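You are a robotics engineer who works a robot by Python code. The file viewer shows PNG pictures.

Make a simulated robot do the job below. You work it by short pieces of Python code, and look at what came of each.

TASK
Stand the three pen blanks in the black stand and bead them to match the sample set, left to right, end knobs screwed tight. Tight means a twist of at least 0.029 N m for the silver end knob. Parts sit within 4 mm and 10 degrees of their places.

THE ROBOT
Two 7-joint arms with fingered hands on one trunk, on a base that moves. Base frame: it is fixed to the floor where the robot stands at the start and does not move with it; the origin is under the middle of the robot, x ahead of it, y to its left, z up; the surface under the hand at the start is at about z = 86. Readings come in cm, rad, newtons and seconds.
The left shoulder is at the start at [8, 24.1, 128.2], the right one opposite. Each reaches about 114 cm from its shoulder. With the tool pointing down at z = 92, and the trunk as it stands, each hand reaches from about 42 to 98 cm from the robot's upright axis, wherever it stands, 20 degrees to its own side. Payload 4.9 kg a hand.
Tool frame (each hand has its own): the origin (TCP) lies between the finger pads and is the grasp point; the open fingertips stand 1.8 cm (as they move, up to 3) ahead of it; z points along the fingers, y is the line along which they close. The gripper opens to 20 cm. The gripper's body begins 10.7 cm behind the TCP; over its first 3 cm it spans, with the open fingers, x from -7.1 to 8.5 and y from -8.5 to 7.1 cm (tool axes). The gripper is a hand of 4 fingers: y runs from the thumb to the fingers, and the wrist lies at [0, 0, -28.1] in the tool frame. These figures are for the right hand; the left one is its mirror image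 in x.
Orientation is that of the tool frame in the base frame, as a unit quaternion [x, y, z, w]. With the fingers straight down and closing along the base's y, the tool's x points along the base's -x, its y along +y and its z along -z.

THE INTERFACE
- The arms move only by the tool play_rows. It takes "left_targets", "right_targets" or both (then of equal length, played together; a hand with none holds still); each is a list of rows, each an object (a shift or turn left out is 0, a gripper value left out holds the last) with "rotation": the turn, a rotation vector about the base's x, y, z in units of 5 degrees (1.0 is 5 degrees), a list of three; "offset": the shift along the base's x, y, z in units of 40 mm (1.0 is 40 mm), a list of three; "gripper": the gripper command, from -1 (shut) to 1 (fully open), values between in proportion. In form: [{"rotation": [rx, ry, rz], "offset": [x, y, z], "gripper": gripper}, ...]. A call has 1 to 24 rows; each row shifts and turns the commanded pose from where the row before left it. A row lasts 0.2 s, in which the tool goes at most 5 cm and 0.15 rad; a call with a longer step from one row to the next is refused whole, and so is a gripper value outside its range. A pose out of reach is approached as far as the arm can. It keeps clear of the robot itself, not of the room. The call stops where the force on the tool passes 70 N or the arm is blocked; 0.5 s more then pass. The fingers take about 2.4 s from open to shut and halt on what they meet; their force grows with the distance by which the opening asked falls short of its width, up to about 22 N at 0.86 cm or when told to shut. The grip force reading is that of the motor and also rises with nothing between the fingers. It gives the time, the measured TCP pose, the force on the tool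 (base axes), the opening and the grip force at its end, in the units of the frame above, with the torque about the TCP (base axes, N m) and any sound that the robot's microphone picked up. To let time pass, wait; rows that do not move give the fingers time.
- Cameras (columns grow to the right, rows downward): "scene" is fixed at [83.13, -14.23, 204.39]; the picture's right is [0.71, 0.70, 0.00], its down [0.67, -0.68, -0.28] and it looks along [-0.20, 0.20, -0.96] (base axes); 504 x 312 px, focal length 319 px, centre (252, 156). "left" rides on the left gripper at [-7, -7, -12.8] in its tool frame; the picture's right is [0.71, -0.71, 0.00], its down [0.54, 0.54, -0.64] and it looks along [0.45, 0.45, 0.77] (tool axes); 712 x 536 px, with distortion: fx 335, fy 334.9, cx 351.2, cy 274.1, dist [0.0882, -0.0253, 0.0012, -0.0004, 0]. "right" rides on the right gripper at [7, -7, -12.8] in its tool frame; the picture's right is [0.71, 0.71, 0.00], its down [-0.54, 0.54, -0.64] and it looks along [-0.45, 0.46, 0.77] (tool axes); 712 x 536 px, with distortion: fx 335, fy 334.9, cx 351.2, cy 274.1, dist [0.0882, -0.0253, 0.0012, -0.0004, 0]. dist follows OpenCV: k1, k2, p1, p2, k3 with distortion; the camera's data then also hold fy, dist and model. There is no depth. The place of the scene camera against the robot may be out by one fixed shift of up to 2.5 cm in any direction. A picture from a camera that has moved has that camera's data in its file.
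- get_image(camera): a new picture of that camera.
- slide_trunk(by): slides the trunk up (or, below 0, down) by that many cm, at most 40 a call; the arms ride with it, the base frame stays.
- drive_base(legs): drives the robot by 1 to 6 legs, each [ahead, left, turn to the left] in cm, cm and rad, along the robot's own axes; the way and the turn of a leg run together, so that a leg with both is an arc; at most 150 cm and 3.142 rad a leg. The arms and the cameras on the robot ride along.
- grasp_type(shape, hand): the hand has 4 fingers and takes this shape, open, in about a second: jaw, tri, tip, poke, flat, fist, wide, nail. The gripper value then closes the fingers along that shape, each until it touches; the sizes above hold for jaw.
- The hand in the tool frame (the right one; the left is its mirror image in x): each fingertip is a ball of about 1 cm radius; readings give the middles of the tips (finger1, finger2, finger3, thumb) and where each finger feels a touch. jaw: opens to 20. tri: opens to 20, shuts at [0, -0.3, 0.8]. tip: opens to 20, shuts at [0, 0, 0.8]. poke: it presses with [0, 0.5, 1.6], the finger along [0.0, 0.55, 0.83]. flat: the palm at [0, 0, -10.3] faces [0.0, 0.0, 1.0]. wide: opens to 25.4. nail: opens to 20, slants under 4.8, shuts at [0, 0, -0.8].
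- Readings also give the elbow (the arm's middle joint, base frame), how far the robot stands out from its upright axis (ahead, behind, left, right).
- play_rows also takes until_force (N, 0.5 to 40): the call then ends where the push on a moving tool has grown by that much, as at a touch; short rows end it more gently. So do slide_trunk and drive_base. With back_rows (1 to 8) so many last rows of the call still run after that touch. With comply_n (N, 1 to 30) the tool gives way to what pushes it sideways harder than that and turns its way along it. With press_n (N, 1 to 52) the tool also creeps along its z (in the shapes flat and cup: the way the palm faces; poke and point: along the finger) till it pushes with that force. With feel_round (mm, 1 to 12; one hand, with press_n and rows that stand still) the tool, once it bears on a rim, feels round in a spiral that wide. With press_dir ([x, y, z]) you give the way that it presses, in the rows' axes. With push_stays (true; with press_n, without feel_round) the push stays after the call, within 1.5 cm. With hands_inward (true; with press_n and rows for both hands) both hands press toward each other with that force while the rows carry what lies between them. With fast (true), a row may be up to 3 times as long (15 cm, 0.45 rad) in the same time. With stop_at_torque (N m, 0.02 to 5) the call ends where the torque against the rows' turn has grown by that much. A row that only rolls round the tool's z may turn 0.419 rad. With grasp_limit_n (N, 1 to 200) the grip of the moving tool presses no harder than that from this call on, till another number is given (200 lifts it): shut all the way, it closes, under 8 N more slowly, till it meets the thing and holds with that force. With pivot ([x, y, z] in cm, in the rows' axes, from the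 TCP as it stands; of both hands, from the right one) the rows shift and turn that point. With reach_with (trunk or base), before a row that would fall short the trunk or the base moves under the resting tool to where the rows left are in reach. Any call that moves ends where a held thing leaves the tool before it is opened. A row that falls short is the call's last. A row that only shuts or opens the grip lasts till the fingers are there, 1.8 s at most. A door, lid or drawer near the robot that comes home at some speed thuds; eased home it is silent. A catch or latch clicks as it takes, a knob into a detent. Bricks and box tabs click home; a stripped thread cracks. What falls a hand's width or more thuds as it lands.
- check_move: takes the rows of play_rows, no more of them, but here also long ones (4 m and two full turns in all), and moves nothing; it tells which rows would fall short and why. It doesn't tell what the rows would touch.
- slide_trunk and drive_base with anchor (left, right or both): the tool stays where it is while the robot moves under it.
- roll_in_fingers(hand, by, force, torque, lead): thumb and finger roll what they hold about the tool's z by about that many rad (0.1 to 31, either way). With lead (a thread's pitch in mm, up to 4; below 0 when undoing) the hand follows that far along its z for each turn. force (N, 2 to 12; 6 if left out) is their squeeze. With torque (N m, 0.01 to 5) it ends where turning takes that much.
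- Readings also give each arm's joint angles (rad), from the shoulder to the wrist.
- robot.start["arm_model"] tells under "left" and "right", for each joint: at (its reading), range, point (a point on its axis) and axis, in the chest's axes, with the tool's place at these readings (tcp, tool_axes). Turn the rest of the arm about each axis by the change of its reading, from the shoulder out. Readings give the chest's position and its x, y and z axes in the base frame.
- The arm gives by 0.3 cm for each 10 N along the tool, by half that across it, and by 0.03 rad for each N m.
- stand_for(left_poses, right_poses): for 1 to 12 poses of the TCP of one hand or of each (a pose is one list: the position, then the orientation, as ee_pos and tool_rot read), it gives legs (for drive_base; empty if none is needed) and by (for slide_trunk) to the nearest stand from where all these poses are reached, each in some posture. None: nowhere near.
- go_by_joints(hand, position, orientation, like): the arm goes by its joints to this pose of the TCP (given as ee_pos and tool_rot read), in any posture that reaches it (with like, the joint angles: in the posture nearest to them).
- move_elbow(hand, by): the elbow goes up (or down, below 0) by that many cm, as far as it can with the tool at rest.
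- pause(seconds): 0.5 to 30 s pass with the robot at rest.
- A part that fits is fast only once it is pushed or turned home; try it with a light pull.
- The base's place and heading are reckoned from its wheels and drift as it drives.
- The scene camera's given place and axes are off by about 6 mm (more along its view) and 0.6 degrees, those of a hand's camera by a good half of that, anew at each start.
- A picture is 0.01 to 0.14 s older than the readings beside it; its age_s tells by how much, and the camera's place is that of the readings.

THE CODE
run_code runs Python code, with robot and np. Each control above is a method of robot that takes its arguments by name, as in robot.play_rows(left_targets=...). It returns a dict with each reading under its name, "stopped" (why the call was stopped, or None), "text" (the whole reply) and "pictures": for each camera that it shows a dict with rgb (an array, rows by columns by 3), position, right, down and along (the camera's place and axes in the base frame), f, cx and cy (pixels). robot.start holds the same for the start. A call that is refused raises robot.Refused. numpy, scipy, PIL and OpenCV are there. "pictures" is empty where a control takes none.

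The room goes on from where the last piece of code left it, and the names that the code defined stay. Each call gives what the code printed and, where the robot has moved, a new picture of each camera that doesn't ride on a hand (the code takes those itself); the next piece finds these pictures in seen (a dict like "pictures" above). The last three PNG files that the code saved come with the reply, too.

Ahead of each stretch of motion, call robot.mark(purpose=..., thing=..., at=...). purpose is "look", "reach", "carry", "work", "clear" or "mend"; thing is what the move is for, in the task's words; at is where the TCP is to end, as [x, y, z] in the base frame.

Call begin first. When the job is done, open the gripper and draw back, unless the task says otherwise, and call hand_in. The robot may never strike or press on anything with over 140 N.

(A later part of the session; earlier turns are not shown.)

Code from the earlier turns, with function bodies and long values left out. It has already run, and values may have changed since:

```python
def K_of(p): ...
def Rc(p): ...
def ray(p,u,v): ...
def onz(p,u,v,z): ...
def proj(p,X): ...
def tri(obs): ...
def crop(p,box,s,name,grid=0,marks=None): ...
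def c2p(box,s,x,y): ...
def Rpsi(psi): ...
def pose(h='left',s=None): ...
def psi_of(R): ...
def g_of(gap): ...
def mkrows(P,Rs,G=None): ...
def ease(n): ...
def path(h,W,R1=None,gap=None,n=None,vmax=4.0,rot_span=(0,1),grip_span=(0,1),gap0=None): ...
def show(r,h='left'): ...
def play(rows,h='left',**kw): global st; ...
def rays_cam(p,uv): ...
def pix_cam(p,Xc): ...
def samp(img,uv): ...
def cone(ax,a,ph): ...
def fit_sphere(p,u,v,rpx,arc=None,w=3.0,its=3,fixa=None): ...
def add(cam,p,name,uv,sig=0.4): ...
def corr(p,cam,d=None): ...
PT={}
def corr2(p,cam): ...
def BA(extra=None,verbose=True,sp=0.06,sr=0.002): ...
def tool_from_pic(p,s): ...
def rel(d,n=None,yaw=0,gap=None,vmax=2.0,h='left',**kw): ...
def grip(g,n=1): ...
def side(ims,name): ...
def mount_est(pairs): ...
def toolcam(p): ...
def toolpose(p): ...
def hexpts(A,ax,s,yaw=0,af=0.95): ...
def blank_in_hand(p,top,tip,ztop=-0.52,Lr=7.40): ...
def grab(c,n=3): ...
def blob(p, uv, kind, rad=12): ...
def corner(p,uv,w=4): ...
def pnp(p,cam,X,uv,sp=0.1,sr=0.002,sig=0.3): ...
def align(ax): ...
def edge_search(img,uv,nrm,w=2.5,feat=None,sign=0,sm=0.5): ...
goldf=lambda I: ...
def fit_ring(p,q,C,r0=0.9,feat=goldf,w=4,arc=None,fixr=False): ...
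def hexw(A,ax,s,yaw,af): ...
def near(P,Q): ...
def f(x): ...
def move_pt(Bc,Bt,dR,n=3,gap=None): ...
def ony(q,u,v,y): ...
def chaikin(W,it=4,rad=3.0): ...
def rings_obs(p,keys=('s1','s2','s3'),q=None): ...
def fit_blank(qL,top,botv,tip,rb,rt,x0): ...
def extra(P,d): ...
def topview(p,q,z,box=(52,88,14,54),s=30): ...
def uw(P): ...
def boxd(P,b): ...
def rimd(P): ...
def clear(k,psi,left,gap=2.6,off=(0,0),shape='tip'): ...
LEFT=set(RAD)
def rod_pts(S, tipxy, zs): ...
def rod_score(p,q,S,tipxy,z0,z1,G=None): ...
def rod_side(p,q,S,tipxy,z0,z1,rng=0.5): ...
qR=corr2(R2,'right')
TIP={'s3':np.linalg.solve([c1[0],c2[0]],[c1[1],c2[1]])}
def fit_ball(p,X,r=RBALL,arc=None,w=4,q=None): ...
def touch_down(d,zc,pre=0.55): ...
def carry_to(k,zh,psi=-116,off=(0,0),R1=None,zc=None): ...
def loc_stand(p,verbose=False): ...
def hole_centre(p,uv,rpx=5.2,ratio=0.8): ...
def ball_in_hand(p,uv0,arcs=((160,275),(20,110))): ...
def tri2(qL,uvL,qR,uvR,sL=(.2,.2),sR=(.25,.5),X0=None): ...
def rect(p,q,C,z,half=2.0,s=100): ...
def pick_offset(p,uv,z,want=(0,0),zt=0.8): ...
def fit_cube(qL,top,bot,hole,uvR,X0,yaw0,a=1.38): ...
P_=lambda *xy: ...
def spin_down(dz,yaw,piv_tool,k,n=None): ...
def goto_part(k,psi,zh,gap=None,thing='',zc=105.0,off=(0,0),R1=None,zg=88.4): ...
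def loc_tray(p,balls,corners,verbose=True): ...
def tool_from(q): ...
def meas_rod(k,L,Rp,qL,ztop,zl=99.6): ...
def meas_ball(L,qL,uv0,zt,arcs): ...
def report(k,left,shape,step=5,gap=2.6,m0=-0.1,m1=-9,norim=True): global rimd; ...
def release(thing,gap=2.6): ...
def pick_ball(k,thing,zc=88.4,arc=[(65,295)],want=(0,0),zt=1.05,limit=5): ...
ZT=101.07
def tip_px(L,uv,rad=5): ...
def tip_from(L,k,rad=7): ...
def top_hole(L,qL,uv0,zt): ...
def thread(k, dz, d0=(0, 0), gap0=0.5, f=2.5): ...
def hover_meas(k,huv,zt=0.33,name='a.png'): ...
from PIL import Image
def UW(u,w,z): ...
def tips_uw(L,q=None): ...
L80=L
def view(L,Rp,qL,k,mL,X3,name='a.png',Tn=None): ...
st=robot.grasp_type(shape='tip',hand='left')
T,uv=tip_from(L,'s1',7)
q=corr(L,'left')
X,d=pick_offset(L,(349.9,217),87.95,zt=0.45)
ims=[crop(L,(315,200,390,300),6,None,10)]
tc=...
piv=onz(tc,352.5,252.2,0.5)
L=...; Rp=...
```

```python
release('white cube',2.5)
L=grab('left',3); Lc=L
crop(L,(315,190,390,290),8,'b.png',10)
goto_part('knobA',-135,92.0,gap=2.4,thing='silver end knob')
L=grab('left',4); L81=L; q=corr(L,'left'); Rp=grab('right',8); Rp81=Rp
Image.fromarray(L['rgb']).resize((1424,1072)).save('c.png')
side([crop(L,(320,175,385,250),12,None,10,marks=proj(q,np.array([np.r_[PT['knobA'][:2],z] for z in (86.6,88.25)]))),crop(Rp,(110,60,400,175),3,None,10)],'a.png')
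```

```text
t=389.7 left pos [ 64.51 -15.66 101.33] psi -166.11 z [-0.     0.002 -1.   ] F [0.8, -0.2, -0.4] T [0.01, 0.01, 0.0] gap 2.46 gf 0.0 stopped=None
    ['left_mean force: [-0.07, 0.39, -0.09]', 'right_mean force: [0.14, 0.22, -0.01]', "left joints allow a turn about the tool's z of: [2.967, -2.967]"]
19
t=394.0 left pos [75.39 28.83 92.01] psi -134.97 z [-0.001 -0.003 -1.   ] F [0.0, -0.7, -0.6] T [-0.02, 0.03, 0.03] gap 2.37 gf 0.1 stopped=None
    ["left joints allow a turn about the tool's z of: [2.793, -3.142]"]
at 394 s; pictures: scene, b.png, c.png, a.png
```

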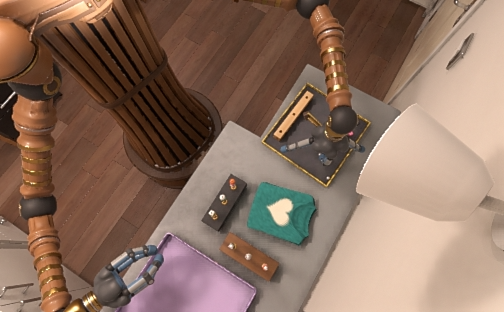

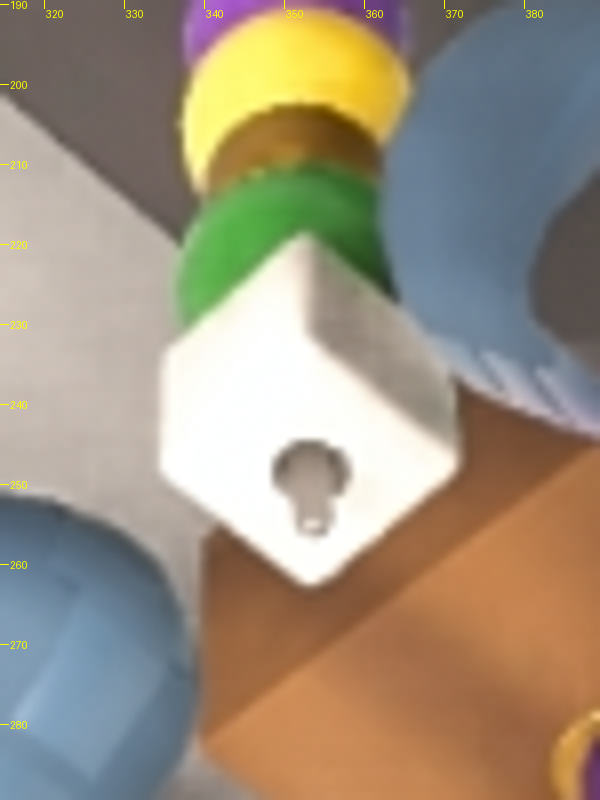

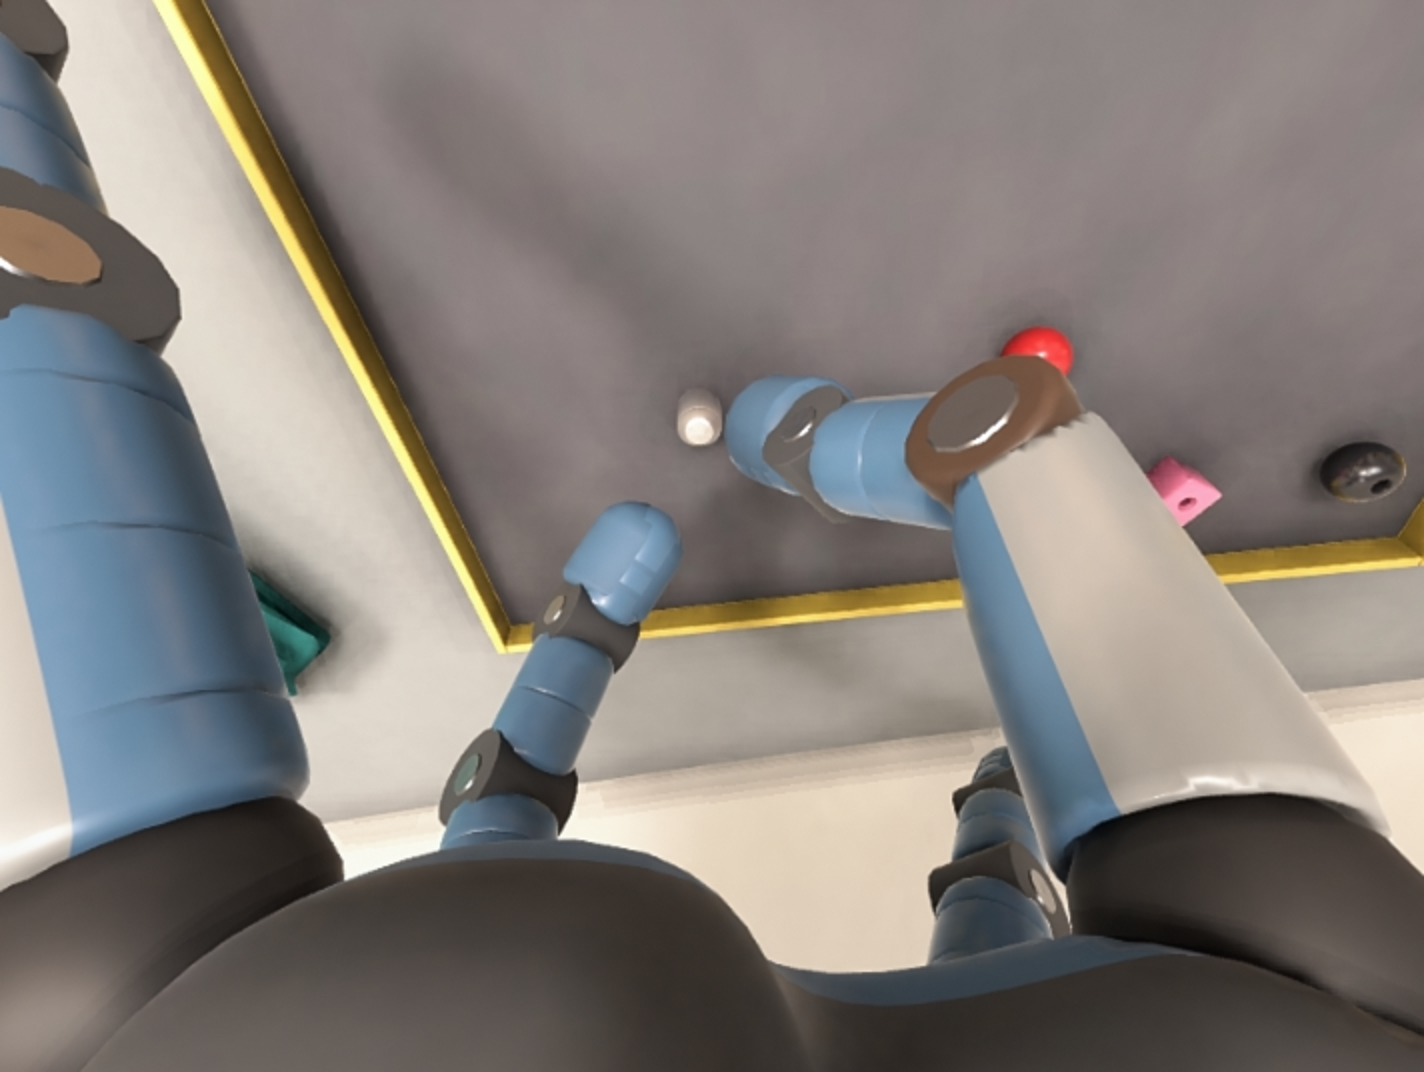

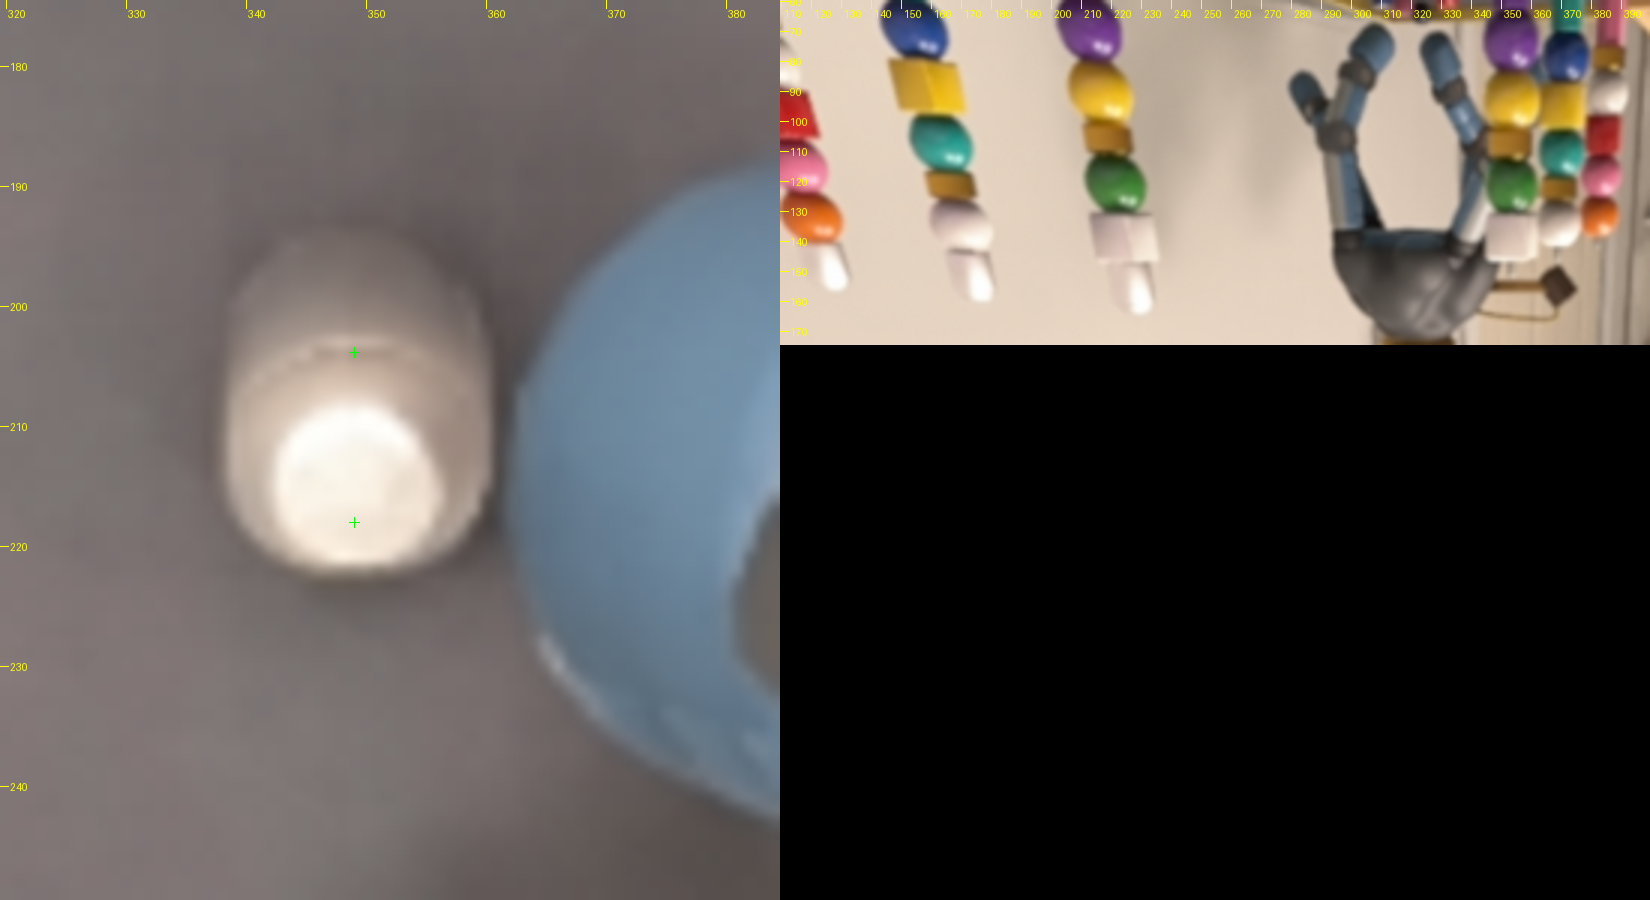

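```python
print(st['left_fingertips'])
X,d=pick_offset(L,(349.4,212.3),87.65,zt=0.75); print(X,d)
touch_down(d,88.4); L=grab('left'); ims=[crop(L,(315,200,390,300),6,None,10)]
if st['left_ee_pos'][2]<88.7:
    play(grip(-1),grasp_limit_n=5,press_n=3)
    L=grab('left'); ims.append(crop(L,(315,200,390,300),6,None,10))
    robot.mark(purpose='carry',thing='silver end knob',at=[*map(float,TIP['s2']),102.8])
    play([{'offset':[0,0,0.8/4]}]*3); L=grab('left'); ims.append(crop(L,(315,200,390,300),6,None,10)); LEFT.discard('knobA')
side(ims,'a.png')
```

```text
[[-14.39, 0.01, -1.07], [-0.01, 2.1, 0.73], [14.04, 0.01, -0.87], [-0.04, -2.2, 0.72]]
[75.474 28.725 87.65 ] [-0.029 -0.03  -3.586]
t=396.7 left pos [75.45 28.94 88.53] psi -134.97 z [-0.001 -0.003 -1.   ] F [0.2, 0.9, 0.0] T [-0.03, -0.03, 0.04] gap 2.37 gf 0.1 stopped=stopped in row 8 (left hand): the force on the tool changed by as much as was asked; the commanded pose now lies on the row's line, as far along as the tool got
    ["left joints allow a turn about the tool's z of: [2.967, -3.142]", "stopped in row 8 (left hand): the force on the tool changed by as much as was asked; the commanded pose now lies on the row's line, as far along as the tool got"]
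t=398.0 left pos [75.47 28.91 88.55] psi -134.97 z [ 0.  0. -1.] F [0.5, 1.5, 2.2] T [0.03, 0.02, 0.0] gap 0.54 gf 5.0 stopped=None
    ['left_touch: [-, [-0.16, 0.77, 0.98], -, [0.1, -0.55, 0.99]]', "left joints allow a turn about the tool's z of: [2.793, -3.142]"]
t=399.0 left pos [75.5  28.69 90.83] psi -134.97 z [ 0.001 -0.002 -1.   ] F [-0.2, 0.1, -0.3] T [-0.02, 0.02, 0.01] gap 0.48 gf 5.2 stopped=None
    ['left_touch: [-, [-0.06, 0.71, 0.91], -, [0.06, -0.47, 0.85]]', "left joints allow a turn about the tool's z of: [2.793, -3.316]"]
at 399 s; pictures: scene, a.png
```

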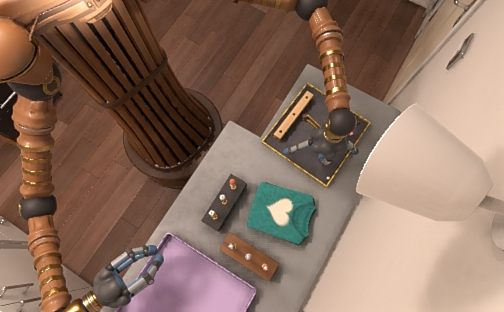

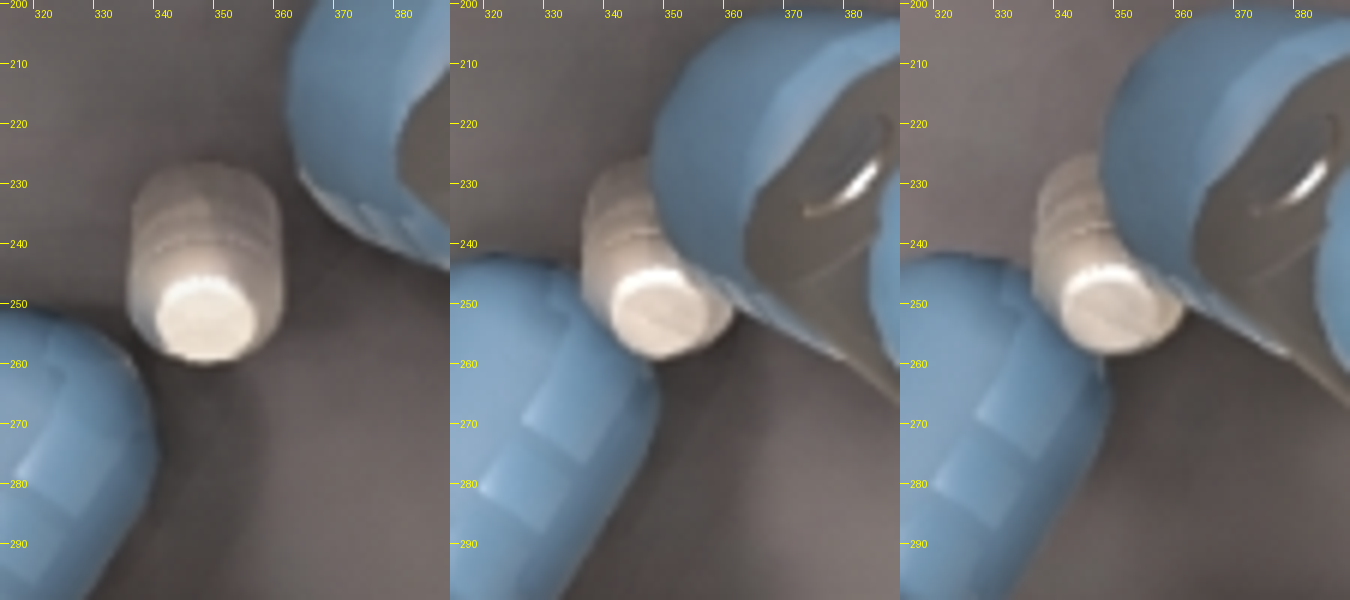

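```python
carry_to('s2',104.5,psi=-108)
L=grab('left',4); Rp=grab('right',8); qL=loc_stand(L,True); tc=toolcam(L)
hc=np.array([349.3,248.3]); H=qL['position']+ray(qL,*hc)*np.linalg.norm(onz(tc,*hc,0.85)-tc['position'])
print(H,TIP['s2']-H[:2], onz(tc,*hc,0.85))
view(L,Rp,qL,'s2',[hc],[H,H-[0,0,1.05]])
```

```text
t=403.1 left pos [ 63.27  -9.53 104.52] psi -107.98 z [-0.002  0.006 -1.   ] F [-0.2, 0.0, -0.5] T [0.02, -0.01, -0.02] gap 0.46 gf 4.8 stopped=None
    ['left_touch: [-, [-0.06, 0.68, 0.86], -, [0.15, -0.5, 0.92]]', "left joints allow a turn about the tool's z of: [4.014, -1.92]"]
loc 6 shift [ 0.011 -0.018  0.033] rms 0.41
[ 63.234  -9.563 103.62 ] [ 0.046 -0.017] [-0.002  0.043  0.85 ]
at 403 s; pictures: scene, a.png
```

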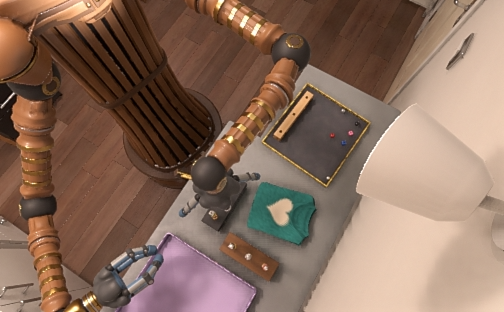

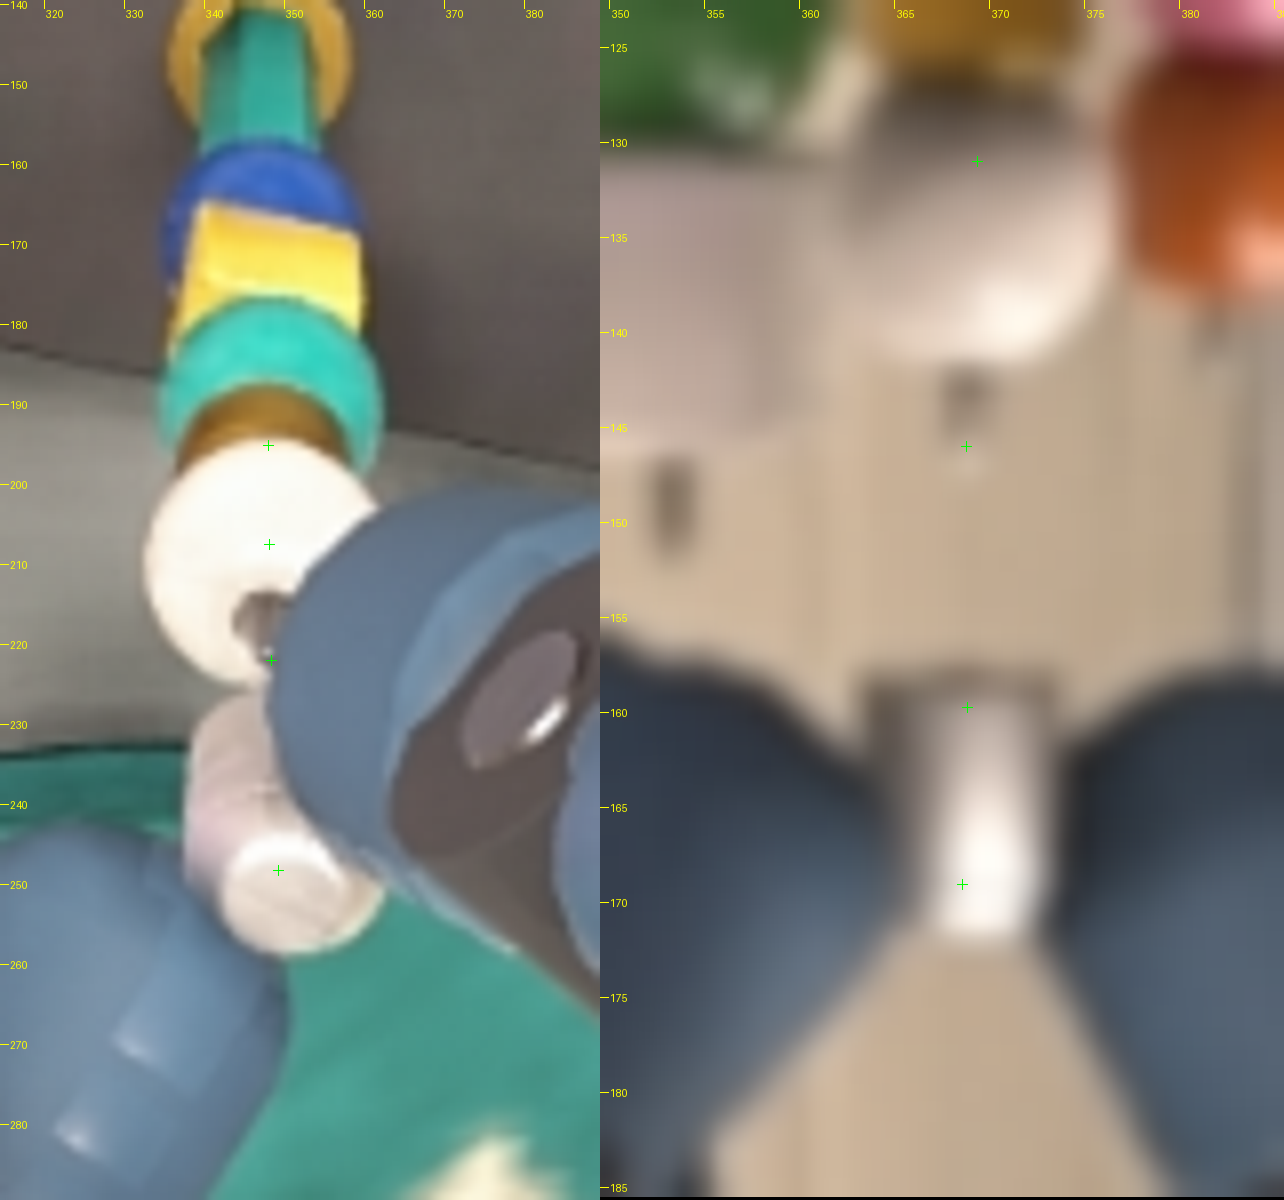

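```python
robot.mark(purpose='carry',thing='silver end knob',at=[63.28,-9.6,102.9])
rows=[{'offset':[-0.02/4,-0.06/4,-0.55/4]},{'offset':[0,0,-0.4/4]}]+[{'offset':[0,0,-0.12/4]}]*9
play(rows,until_force=2)
L=grab('left',3); Rp=grab('right',8)
side([crop(L,(315,190,390,290),8,None,10),crop(Rp,(345,120,395,175),15,None,5)],'a.png')
```

```text
t=405.5 left pos [ 63.16  -9.43 102.92] psi -107.98 z [-0.001  0.004 -1.   ] F [-0.7, 0.4, 0.8] T [0.03, -0.03, -0.02] gap 0.45 gf 5.2 stopped=stopped in row 10 (left hand): the force on the tool changed by as much as was asked; the commanded pose now lies on the row's line, as far along as the tool got
    ['left_touch: [-, [-0.15, 0.74, 0.9], -, [0.18, -0.52, 0.85]]', "left joints allow a turn about the tool's z of: [4.014, -1.92]", "stopped in row 10 (left hand): the force on the tool changed by as much as was asked; the commanded pose now lies on the row's line, as far along as the tool got"]
at 406 s; pictures: scene, a.png
```

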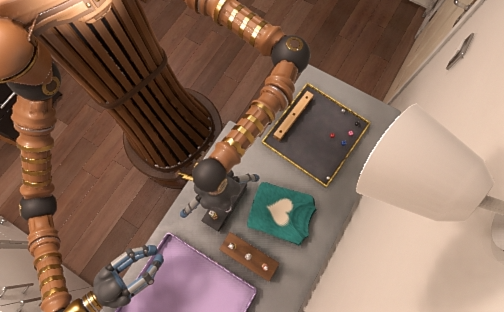

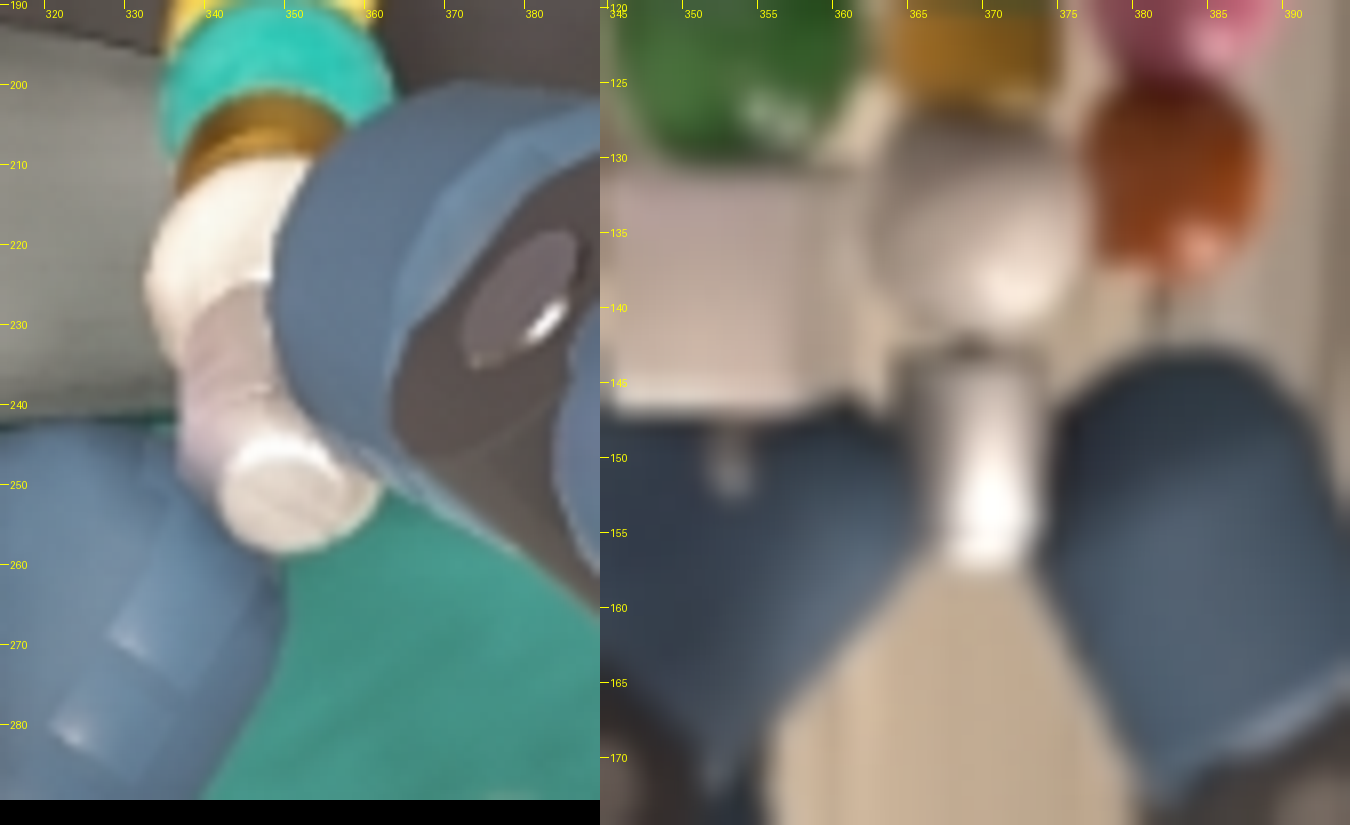

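```python
Rp0=Rp
p,R=pose(); robot.mark(purpose='work',thing='silver end knob',at=[float(p[0]),float(p[1]),float(p[2]-0.15)])
st=robot.roll_in_fingers(hand='left',by=7.0,force=6,torque=0.04,lead=0.5); show(st); print(st['text'])
L=grab('left',3); Rp=grab('right',8)
side([crop(L,(315,190,390,290),8,None,10),crop(Rp,(345,120,395,175),15,None,5)],'a.png')
```

```text
t=431.5 left pos [ 63.21  -9.46 102.8 ] psi -149.73 z [-0.004 -0.001 -1.   ] F [-0.5, -0.4, 0.3] T [-0.01, -0.01, -0.01] gap 1.07 gf 0.0 stopped=None
    ['left_mean force: [-0.04, -0.16, -0.13]', 'left_touch: [-, [-0.04, 0.58, 0.77], -, [0.08, -0.59, 0.84]]', 'right_mean force: [0.08, -0.07, 0.25]', 'fingers rolled: 6.999', 'strokes: 4']
t: 431.5
left_ee_pos: [63.21, -9.46, 102.8]
left_tool_rot: [0.965, 0.261, -0.002, 0.0]
left_contact_force: [-0.5, -0.4, 0.3]
left_mean force: [-0.04, -0.16, -0.13]
left_ft_torque: [-0.01, -0.01, -0.01]
left_finger_gap: 1.07
left_grasp_force: 0.0
left_shape: tip
left_fingertips: [[-11.61, -0.05, 0.68], [0.06, 1.45, 0.83], [11.6, 0.02, 0.6], [0.01, -1.46, 0.75]]
left_touch: [-, [-0.04, 0.58, 0.77], -, [0.08, -0.59, 0.84]]
left_joint angles: [0.15, 1.208, -1.119, 1.663, 1.213, -2.025, 0.304]
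left_elbow: [50.65, 26.52, 114.47]
right_ee_pos: [62.41, -36.76, 103.96]
right_tool_rot: [-0.27, 0.743, 0.555, 0.259]
right_contact_force: [0.3, -0.8, 0.3]
right_mean force: [0.08, -0.07, 0.25]
right_ft_torque: [0.0, 0.0, -0.03]
right_finger_gap: 1.92
right_grasp_force: 0.1
right_shape: jaw
right_fingertips: [[1.93, -0.02, 0.74], [0.07, 1.97, 0.72], [-2.07, 0.06, 0.7], [0.0, -1.92, 0.82]]
right_joint angles: [1.269, 0.784, -0.972, 1.557, 2.044, -1.728, -1.99]
right_elbow: [21.22, -54.68, 98.6]
trunk travel left (down, up): [-30.3, 53.7]
robot x, y, heading: [0.02, -0.02, 0.003]
stands out: [74.7, 30.0, 34.1, 69.3]
chest position: [0.55, -0.35, 128.44]
chest axes: [[1.0, 0.0, -0.0045], [0.0, 1.0, 0.0022], [0.0045, -0.0022, 1.0]]
fingers rolled: 6.999
strokes: 4
at 432 s; pictures: scene, a.png
```

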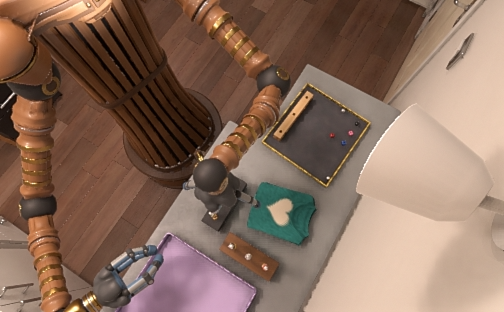

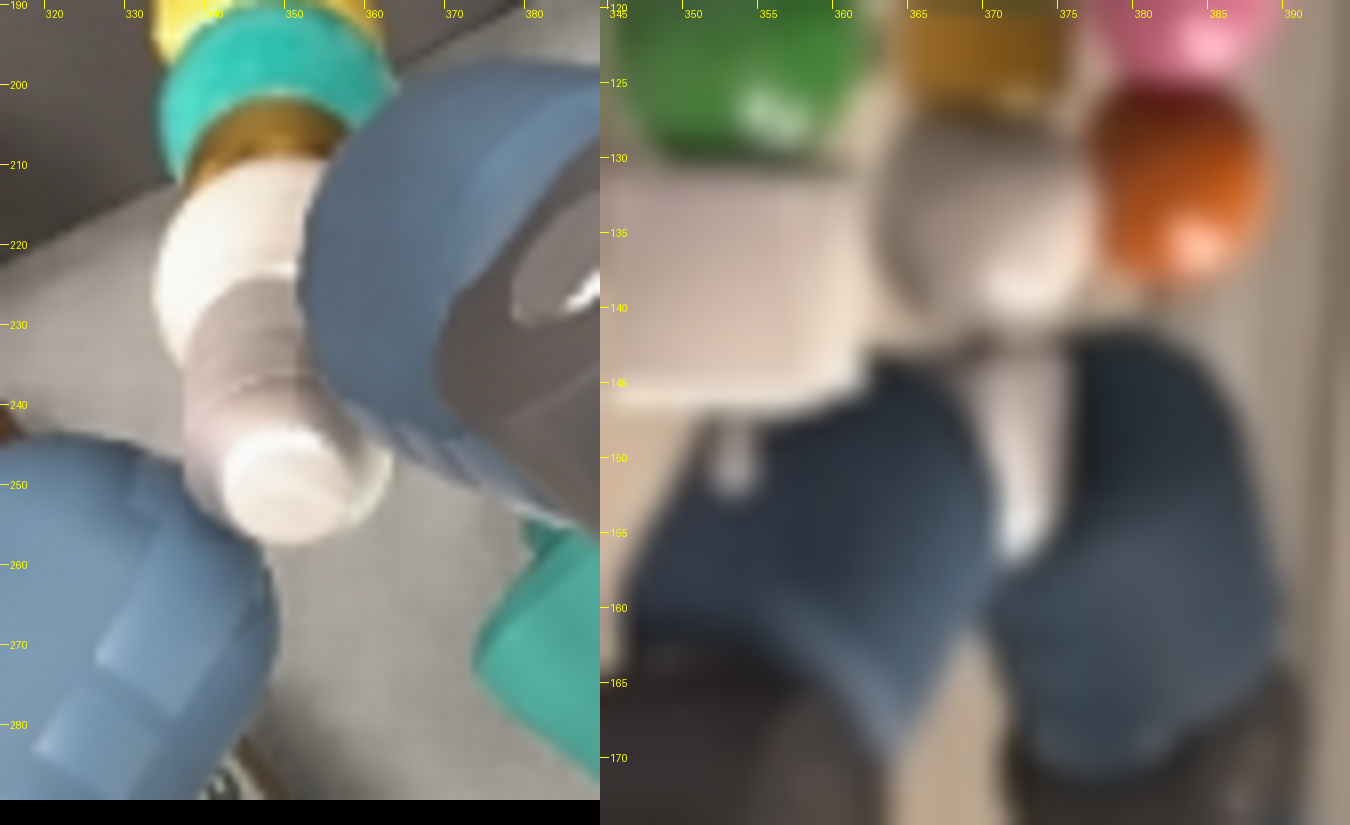

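```python
Lk1=L
st=robot.roll_in_fingers(hand='left',by=20.0,force=6,torque=0.04,lead=0.5); show(st)
print([l for l in st['text'].split('\n') if not l.startswith(('left_','right_'))])
L=grab('left',3); Rp=grab('right',8)
side([crop(L,(315,190,390,290),8,None,10),crop(Rp,(345,120,395,175),15,None,5)],'a.png')
```

```text
t=491.3 left pos [ 63.22  -9.48 102.63] psi 38.90 z [-0.007  0.013 -1.   ] F [0.2, 0.2, 0.2] T [-0.01, -0.02, 0.0] gap 1.25 gf 0.0 stopped=None
    ['left_mean force: [-0.05, -0.44, 0.1]', 'right_mean force: [-0.28, 0.12, -0.11]', 'fingers rolled: 18.675', 'strokes: 7']
['t: 491.3', 'trunk travel left (down, up): [-30.3, 53.7]', 'robot x, y, heading: [0.02, -0.02, 0.003]', 'stands out: [76.0, 30.0, 35.5, 69.3]', 'chest position: [0.56, -0.34, 128.39]', 'chest axes: [[1.0, 0.0, -0.0046], [0.0, 1.0, 0.0022], [0.0046, -0.0022, 1.0]]', 'fingers rolled: 18.675', 'strokes: 7']
at 491 s; pictures: scene, a.png
```

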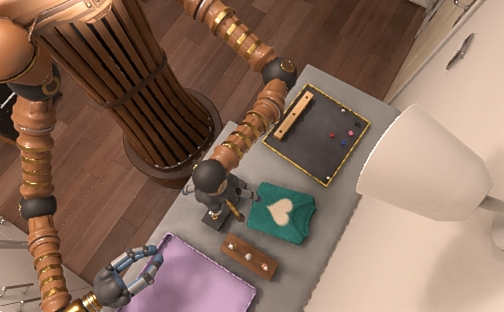

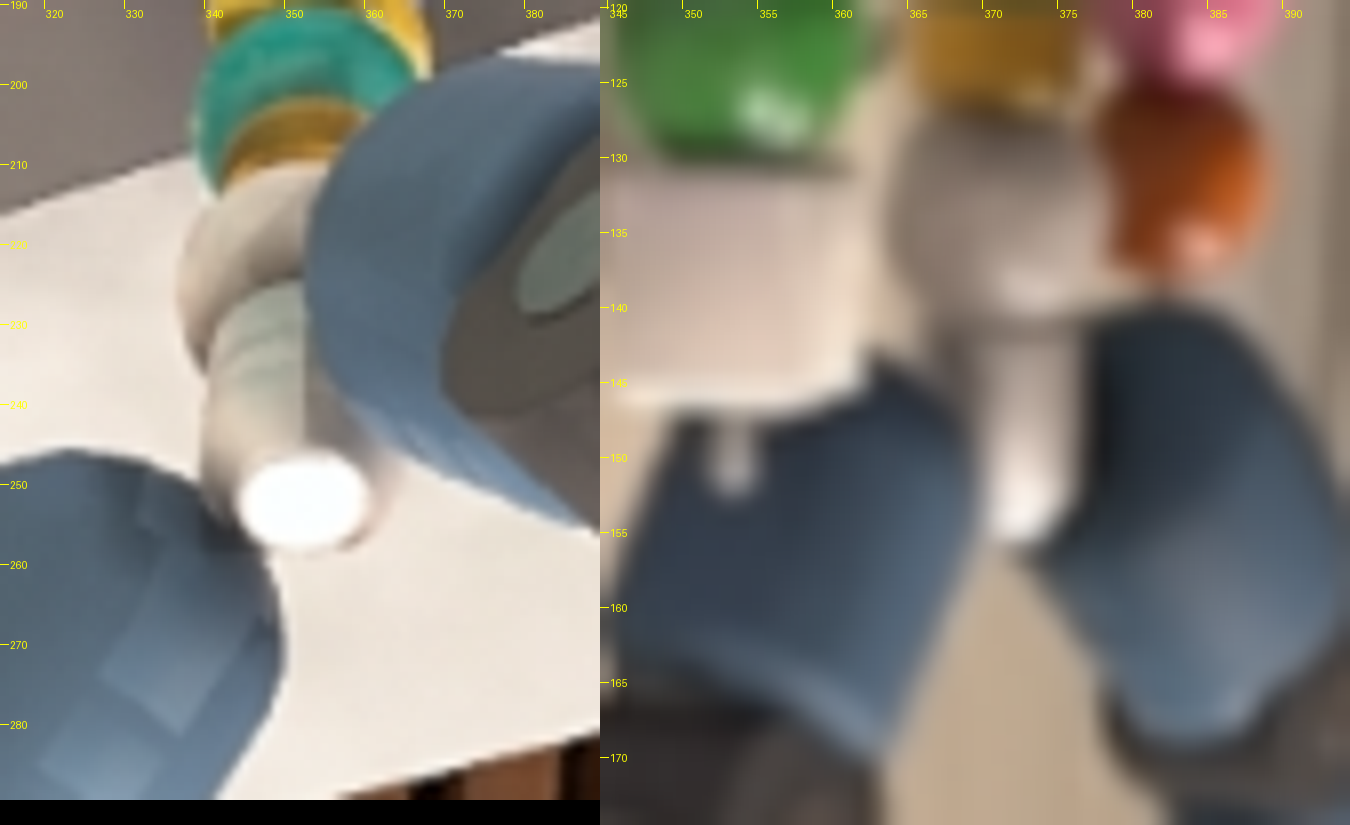

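```python
print(st['text']); print([k for k in st.keys()])
r=robot.get_image(camera='scene'); print(r['text'][:600]); print(r.keys())
if 'left_ft_torque' in r:
    Ts=np.array([robot.get_image(camera='scene')['left_ft_torque'] for i in range(30)]); print(Ts.mean(0),Ts.std(0))
```

```text
t: 491.3
left_ee_pos: [63.22, -9.48, 102.63]
left_tool_rot: [-0.333, 0.943, 0.007, -0.001]
left_contact_force: [0.2, 0.2, 0.2]
left_mean force: [-0.05, -0.44, 0.1]
left_ft_torque: [-0.01, -0.02, 0.0]
left_finger_gap: 1.25
left_grasp_force: 0.0
left_shape: tip
left_fingertips: [[-11.71, -0.05, 0.64], [0.07, 1.57, 0.79], [11.73, 0.05, 0.61], [-0.01, -1.66, 0.79]]
left_joint angles: [0.185, 1.304, -1.234, 1.656, 1.316, -1.93, -2.653]
left_elbow: [51.66, 28.23, 118.11]
right_ee_pos: [62.41, -36.76, 103.96]
right_tool_rot: [-0.27, 0.743, 0.555, 0.259]
right_contact_force: [-0.5, -0.2, 1.2]
right_mean force: [-0.28, 0.12, -0.11]
right_ft_torque: [0.0, -0.01, 0.0]
right_finger_gap: 1.92
right_grasp_force: 0.0
right_shape: jaw
right_fingertips: [[1.93, -0.02, 0.74], [0.07, 1.97, 0.72], [-2.07, 0.06, 0.7], [0.0, -1.92, 0.82]]
right_joint angles: [1.269, 0.784, -0.972, 1.557, 2.044, -1.728, -1.988]
right_elbow: [21.09, -54.68, 98.42]
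trunk travel left (down, up): [-30.3, 53.7]
robot x, y, heading: [0.02, -0.02, 0.003]
stands out: [76.0, 30.0, 35.5, 69.3]
chest position: [0.56, -0.34, 128.39]
chest axes: [[1.0, 0.0, -0.0046], [0.0, 1.0, 0.0022], [0.0046, -0.0022, 1.0]]
fingers rolled: 18.675
strokes: 7
['stopped', 'text', 't', 'left_ee_pos', 'left_tool_rot', 'left_contact_force', 'left_mean force', 'left_ft_torque', 'left_finger_gap', 'left_grasp_force', 'left_shape', 'left_fingertips', 'left_joint angles', 'left_elbow', 'right_ee_pos', 'right_tool_rot', 'right_contact_force', 'right_mean force', 'right_ft_torque', 'right_finger_gap', 'right_grasp_force', 'right_shape', 'right_fingertips', 'right_joint angles', 'right_elbow', 'trunk travel left (down, up)', 'robot x, y, heading', 'stands out', 'chest position', 'chest axes', 'fingers rolled', 'strokes', 'pictures']
taken
dict_keys(['stopped', 'text', 'taken', 'pictures'])
at 491 s; pictures: none, as the robot has not moved
```

```python
Lk2=L; Rk2=Rp
st=robot.roll_in_fingers(hand='left',by=6.0,force=9,torque=0.04,lead=0.5); show(st)
print([l for l in st['text'].split('\n') if not l.startswith(('left_','right_'))])
L=grab('left',3); Rp=grab('right',8)
side([crop(L,(315,150,390,290),6,None,10),crop(Rp,(345,80,395,175),9,None,5)],'a.png')
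```

```text
t=525.9 left pos [ 63.14  -9.5  102.5 ] psi -181.84 z [-0.01   0.016 -1.   ] F [0.7, 0.2, 0.4] T [0.0, 0.03, 0.0] gap 1.58 gf 0.0 stopped=the twist at the wrist rose to the torque asked for
    ['left_mean force: [-0.02, -0.28, 0.05]', 'right_mean force: [-0.03, 0.11, -0.19]', 'fingers rolled: 4.904', 'strokes: 4', 'stopped: the twist at the wrist rose to the torque asked for']
['t: 525.9', 'trunk travel left (down, up): [-30.2, 53.8]', 'robot x, y, heading: [0.02, -0.02, 0.003]', 'stands out: [79.0, 30.0, 34.4, 69.3]', 'chest position: [0.55, -0.34, 128.39]', 'chest axes: [[1.0, 0.0, -0.0045], [0.0, 1.0, 0.0022], [0.0045, -0.0022, 1.0]]', 'fingers rolled: 4.904', 'strokes: 4', 'stopped: the twist at the wrist rose to the torque asked for']
at 526 s; pictures: scene, a.png
```

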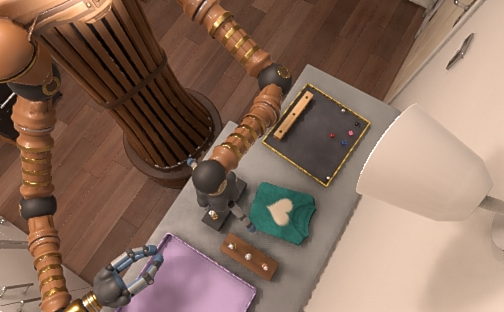

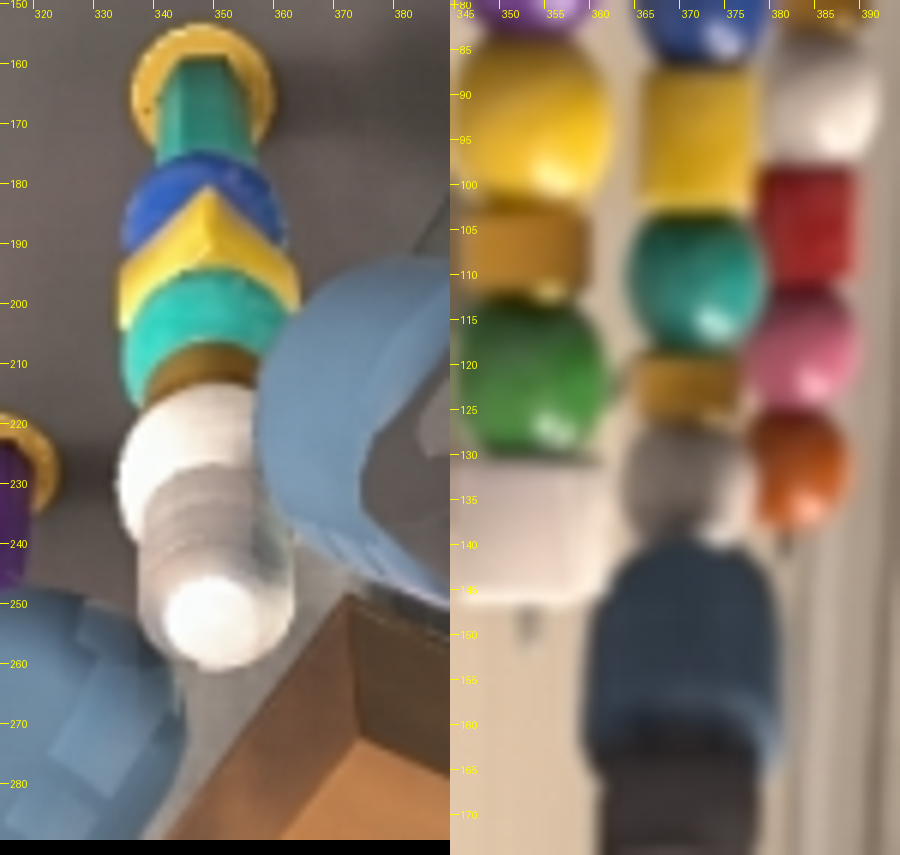

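```python
print(st['left_fingertips'])
q=corr(L81,'left')
for uv in ((165,411),(300,392),(480,368),(680,343),(300,406),(480,380)):
    X=onz(q,*uv,86.1); print(uv,X,uw(X))
crop(L81,(140,330,712,440),3,'a.png',20)
q80=corr(L80,'left')
side([crop(L80,(150,345,210,400),12,None,10,marks=proj(q80,np.array([np.r_[PT['knobC'][:2],z] for z in (86.6,87.65)]+[UW(29.1,w,z) for w in (0,2,4) for z in (86.6,87.56)]))),
      crop(L80,(445,410,500,465),12,None,10,marks=proj(q80,np.array([np.r_[PT['knobB'][:2],z] for z in (86.6,87.65)]+[UW(u,31.1,z) for u in (16,18,20) for z in (86.6,87.56)])))],'b.png')
print(uw(PT['knobB']),uw(PT['knobC']))
```

```text
[[-14.57, 0.0, -1.31], [0.06, 1.74, 0.82], [14.56, 0.01, -1.29], [0.0, -1.74, 0.8]]
(165, 411) [100.119   9.376  86.1  ] [ 42.308 -14.027]
(300, 392) [97.028 23.687 86.1  ] [41.321  0.58 ]
(480, 368) [92.856 40.882 86.1  ] [39.681 18.199]
(680, 343) [88.838 56.03  86.1  ] [37.898 33.768]
(300, 406) [99.706 23.447 86.1  ] [43.935 -0.045]
(480, 380) [94.8   41.339 86.1  ] [41.67  18.369]
[18.083 29.487] [28.149  2.55 ]
at 526 s; pictures: a.png, b.png
```

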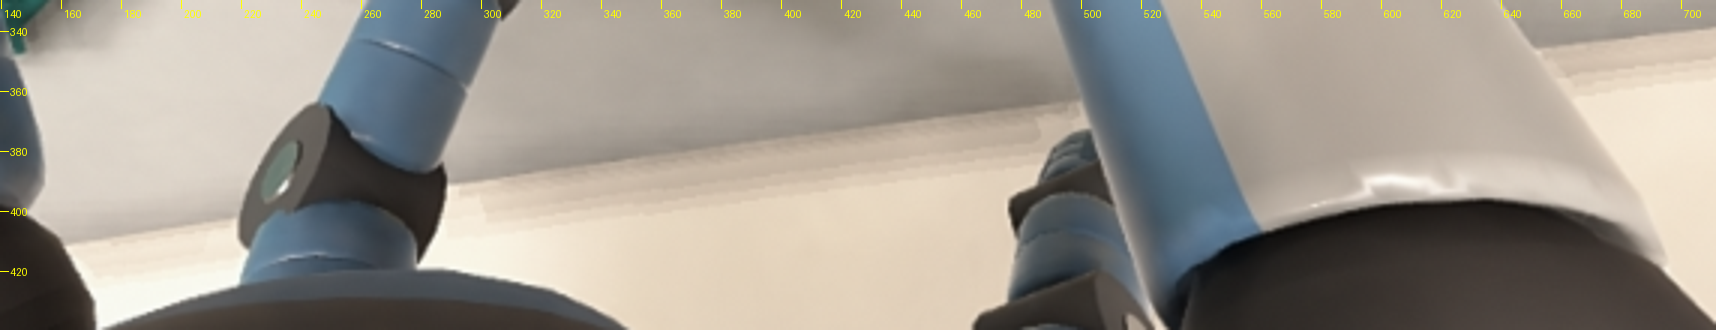

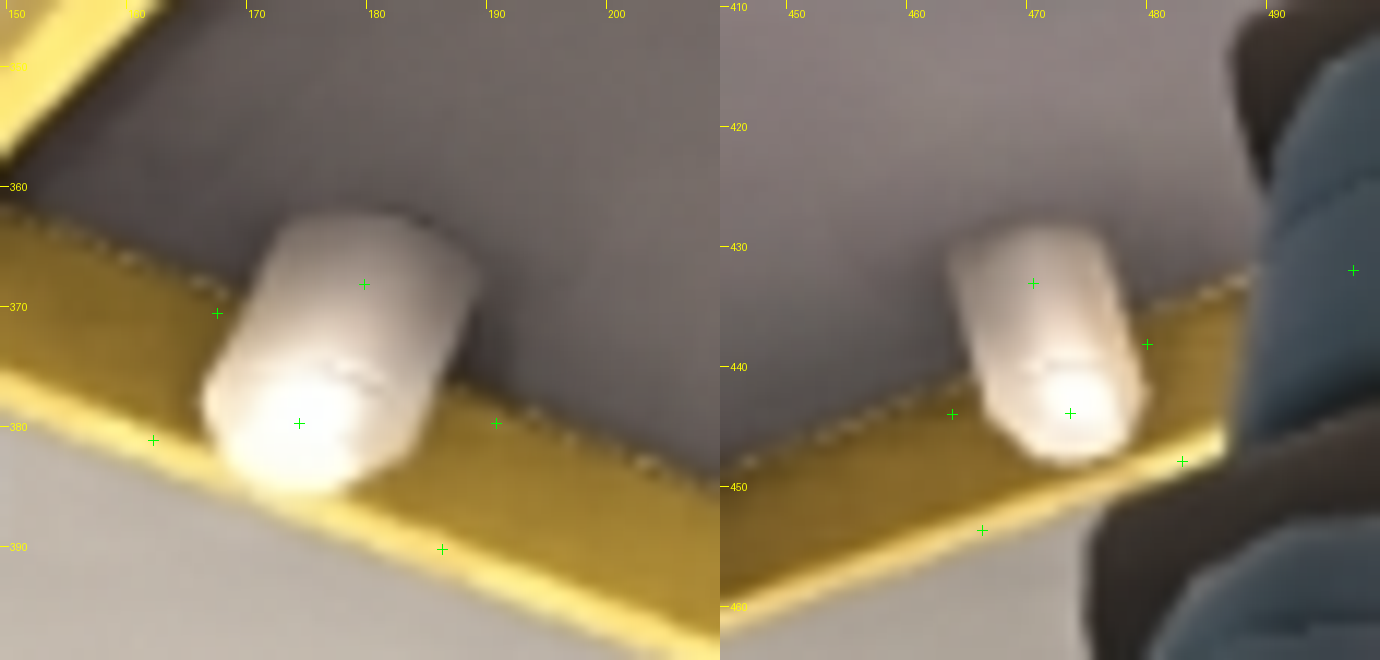

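```python
release('silver end knob',2.4)
goto_part('knobB',-85.5,92.0,thing='silver end knob',zc=106)
L=grab('left',4); L82=L; q=corr(L,'left'); Rp=grab('right',8); Rp82=Rp
side([crop(L,(310,170,400,260),10,None,10,marks=proj(q,np.array([np.r_[PT['knobB'][:2],z] for z in (86.6,87.65)]))),crop(Rp,(335,60,400,170),8,None,10)],'a.png')
```

```text
t=526.6 left pos [ 63.14  -9.5  102.5 ] psi -181.84 z [-0.01   0.016 -1.   ] F [0.0, 0.0, -0.5] T [0.02, 0.03, 0.01] gap 2.17 gf 0.1 stopped=None
    ['left_mean force: [0.23, 0.06, -0.08]', 'right_mean force: [0.1, 0.29, -0.26]', "left joints allow a turn about the tool's z of: [2.793, -3.142]"]
24
t=532.6 left pos [69.75 48.83 92.11] psi -85.87 z [ 0.006  0.    -1.   ] F [-0.4, -0.4, 0.2] T [0.01, 0.02, 0.01] gap 2.19 gf 0.1 stopped=None
    ["left joints allow a turn about the tool's z of: [3.491, -2.618]"]
at 533 s; pictures: scene, a.png
```

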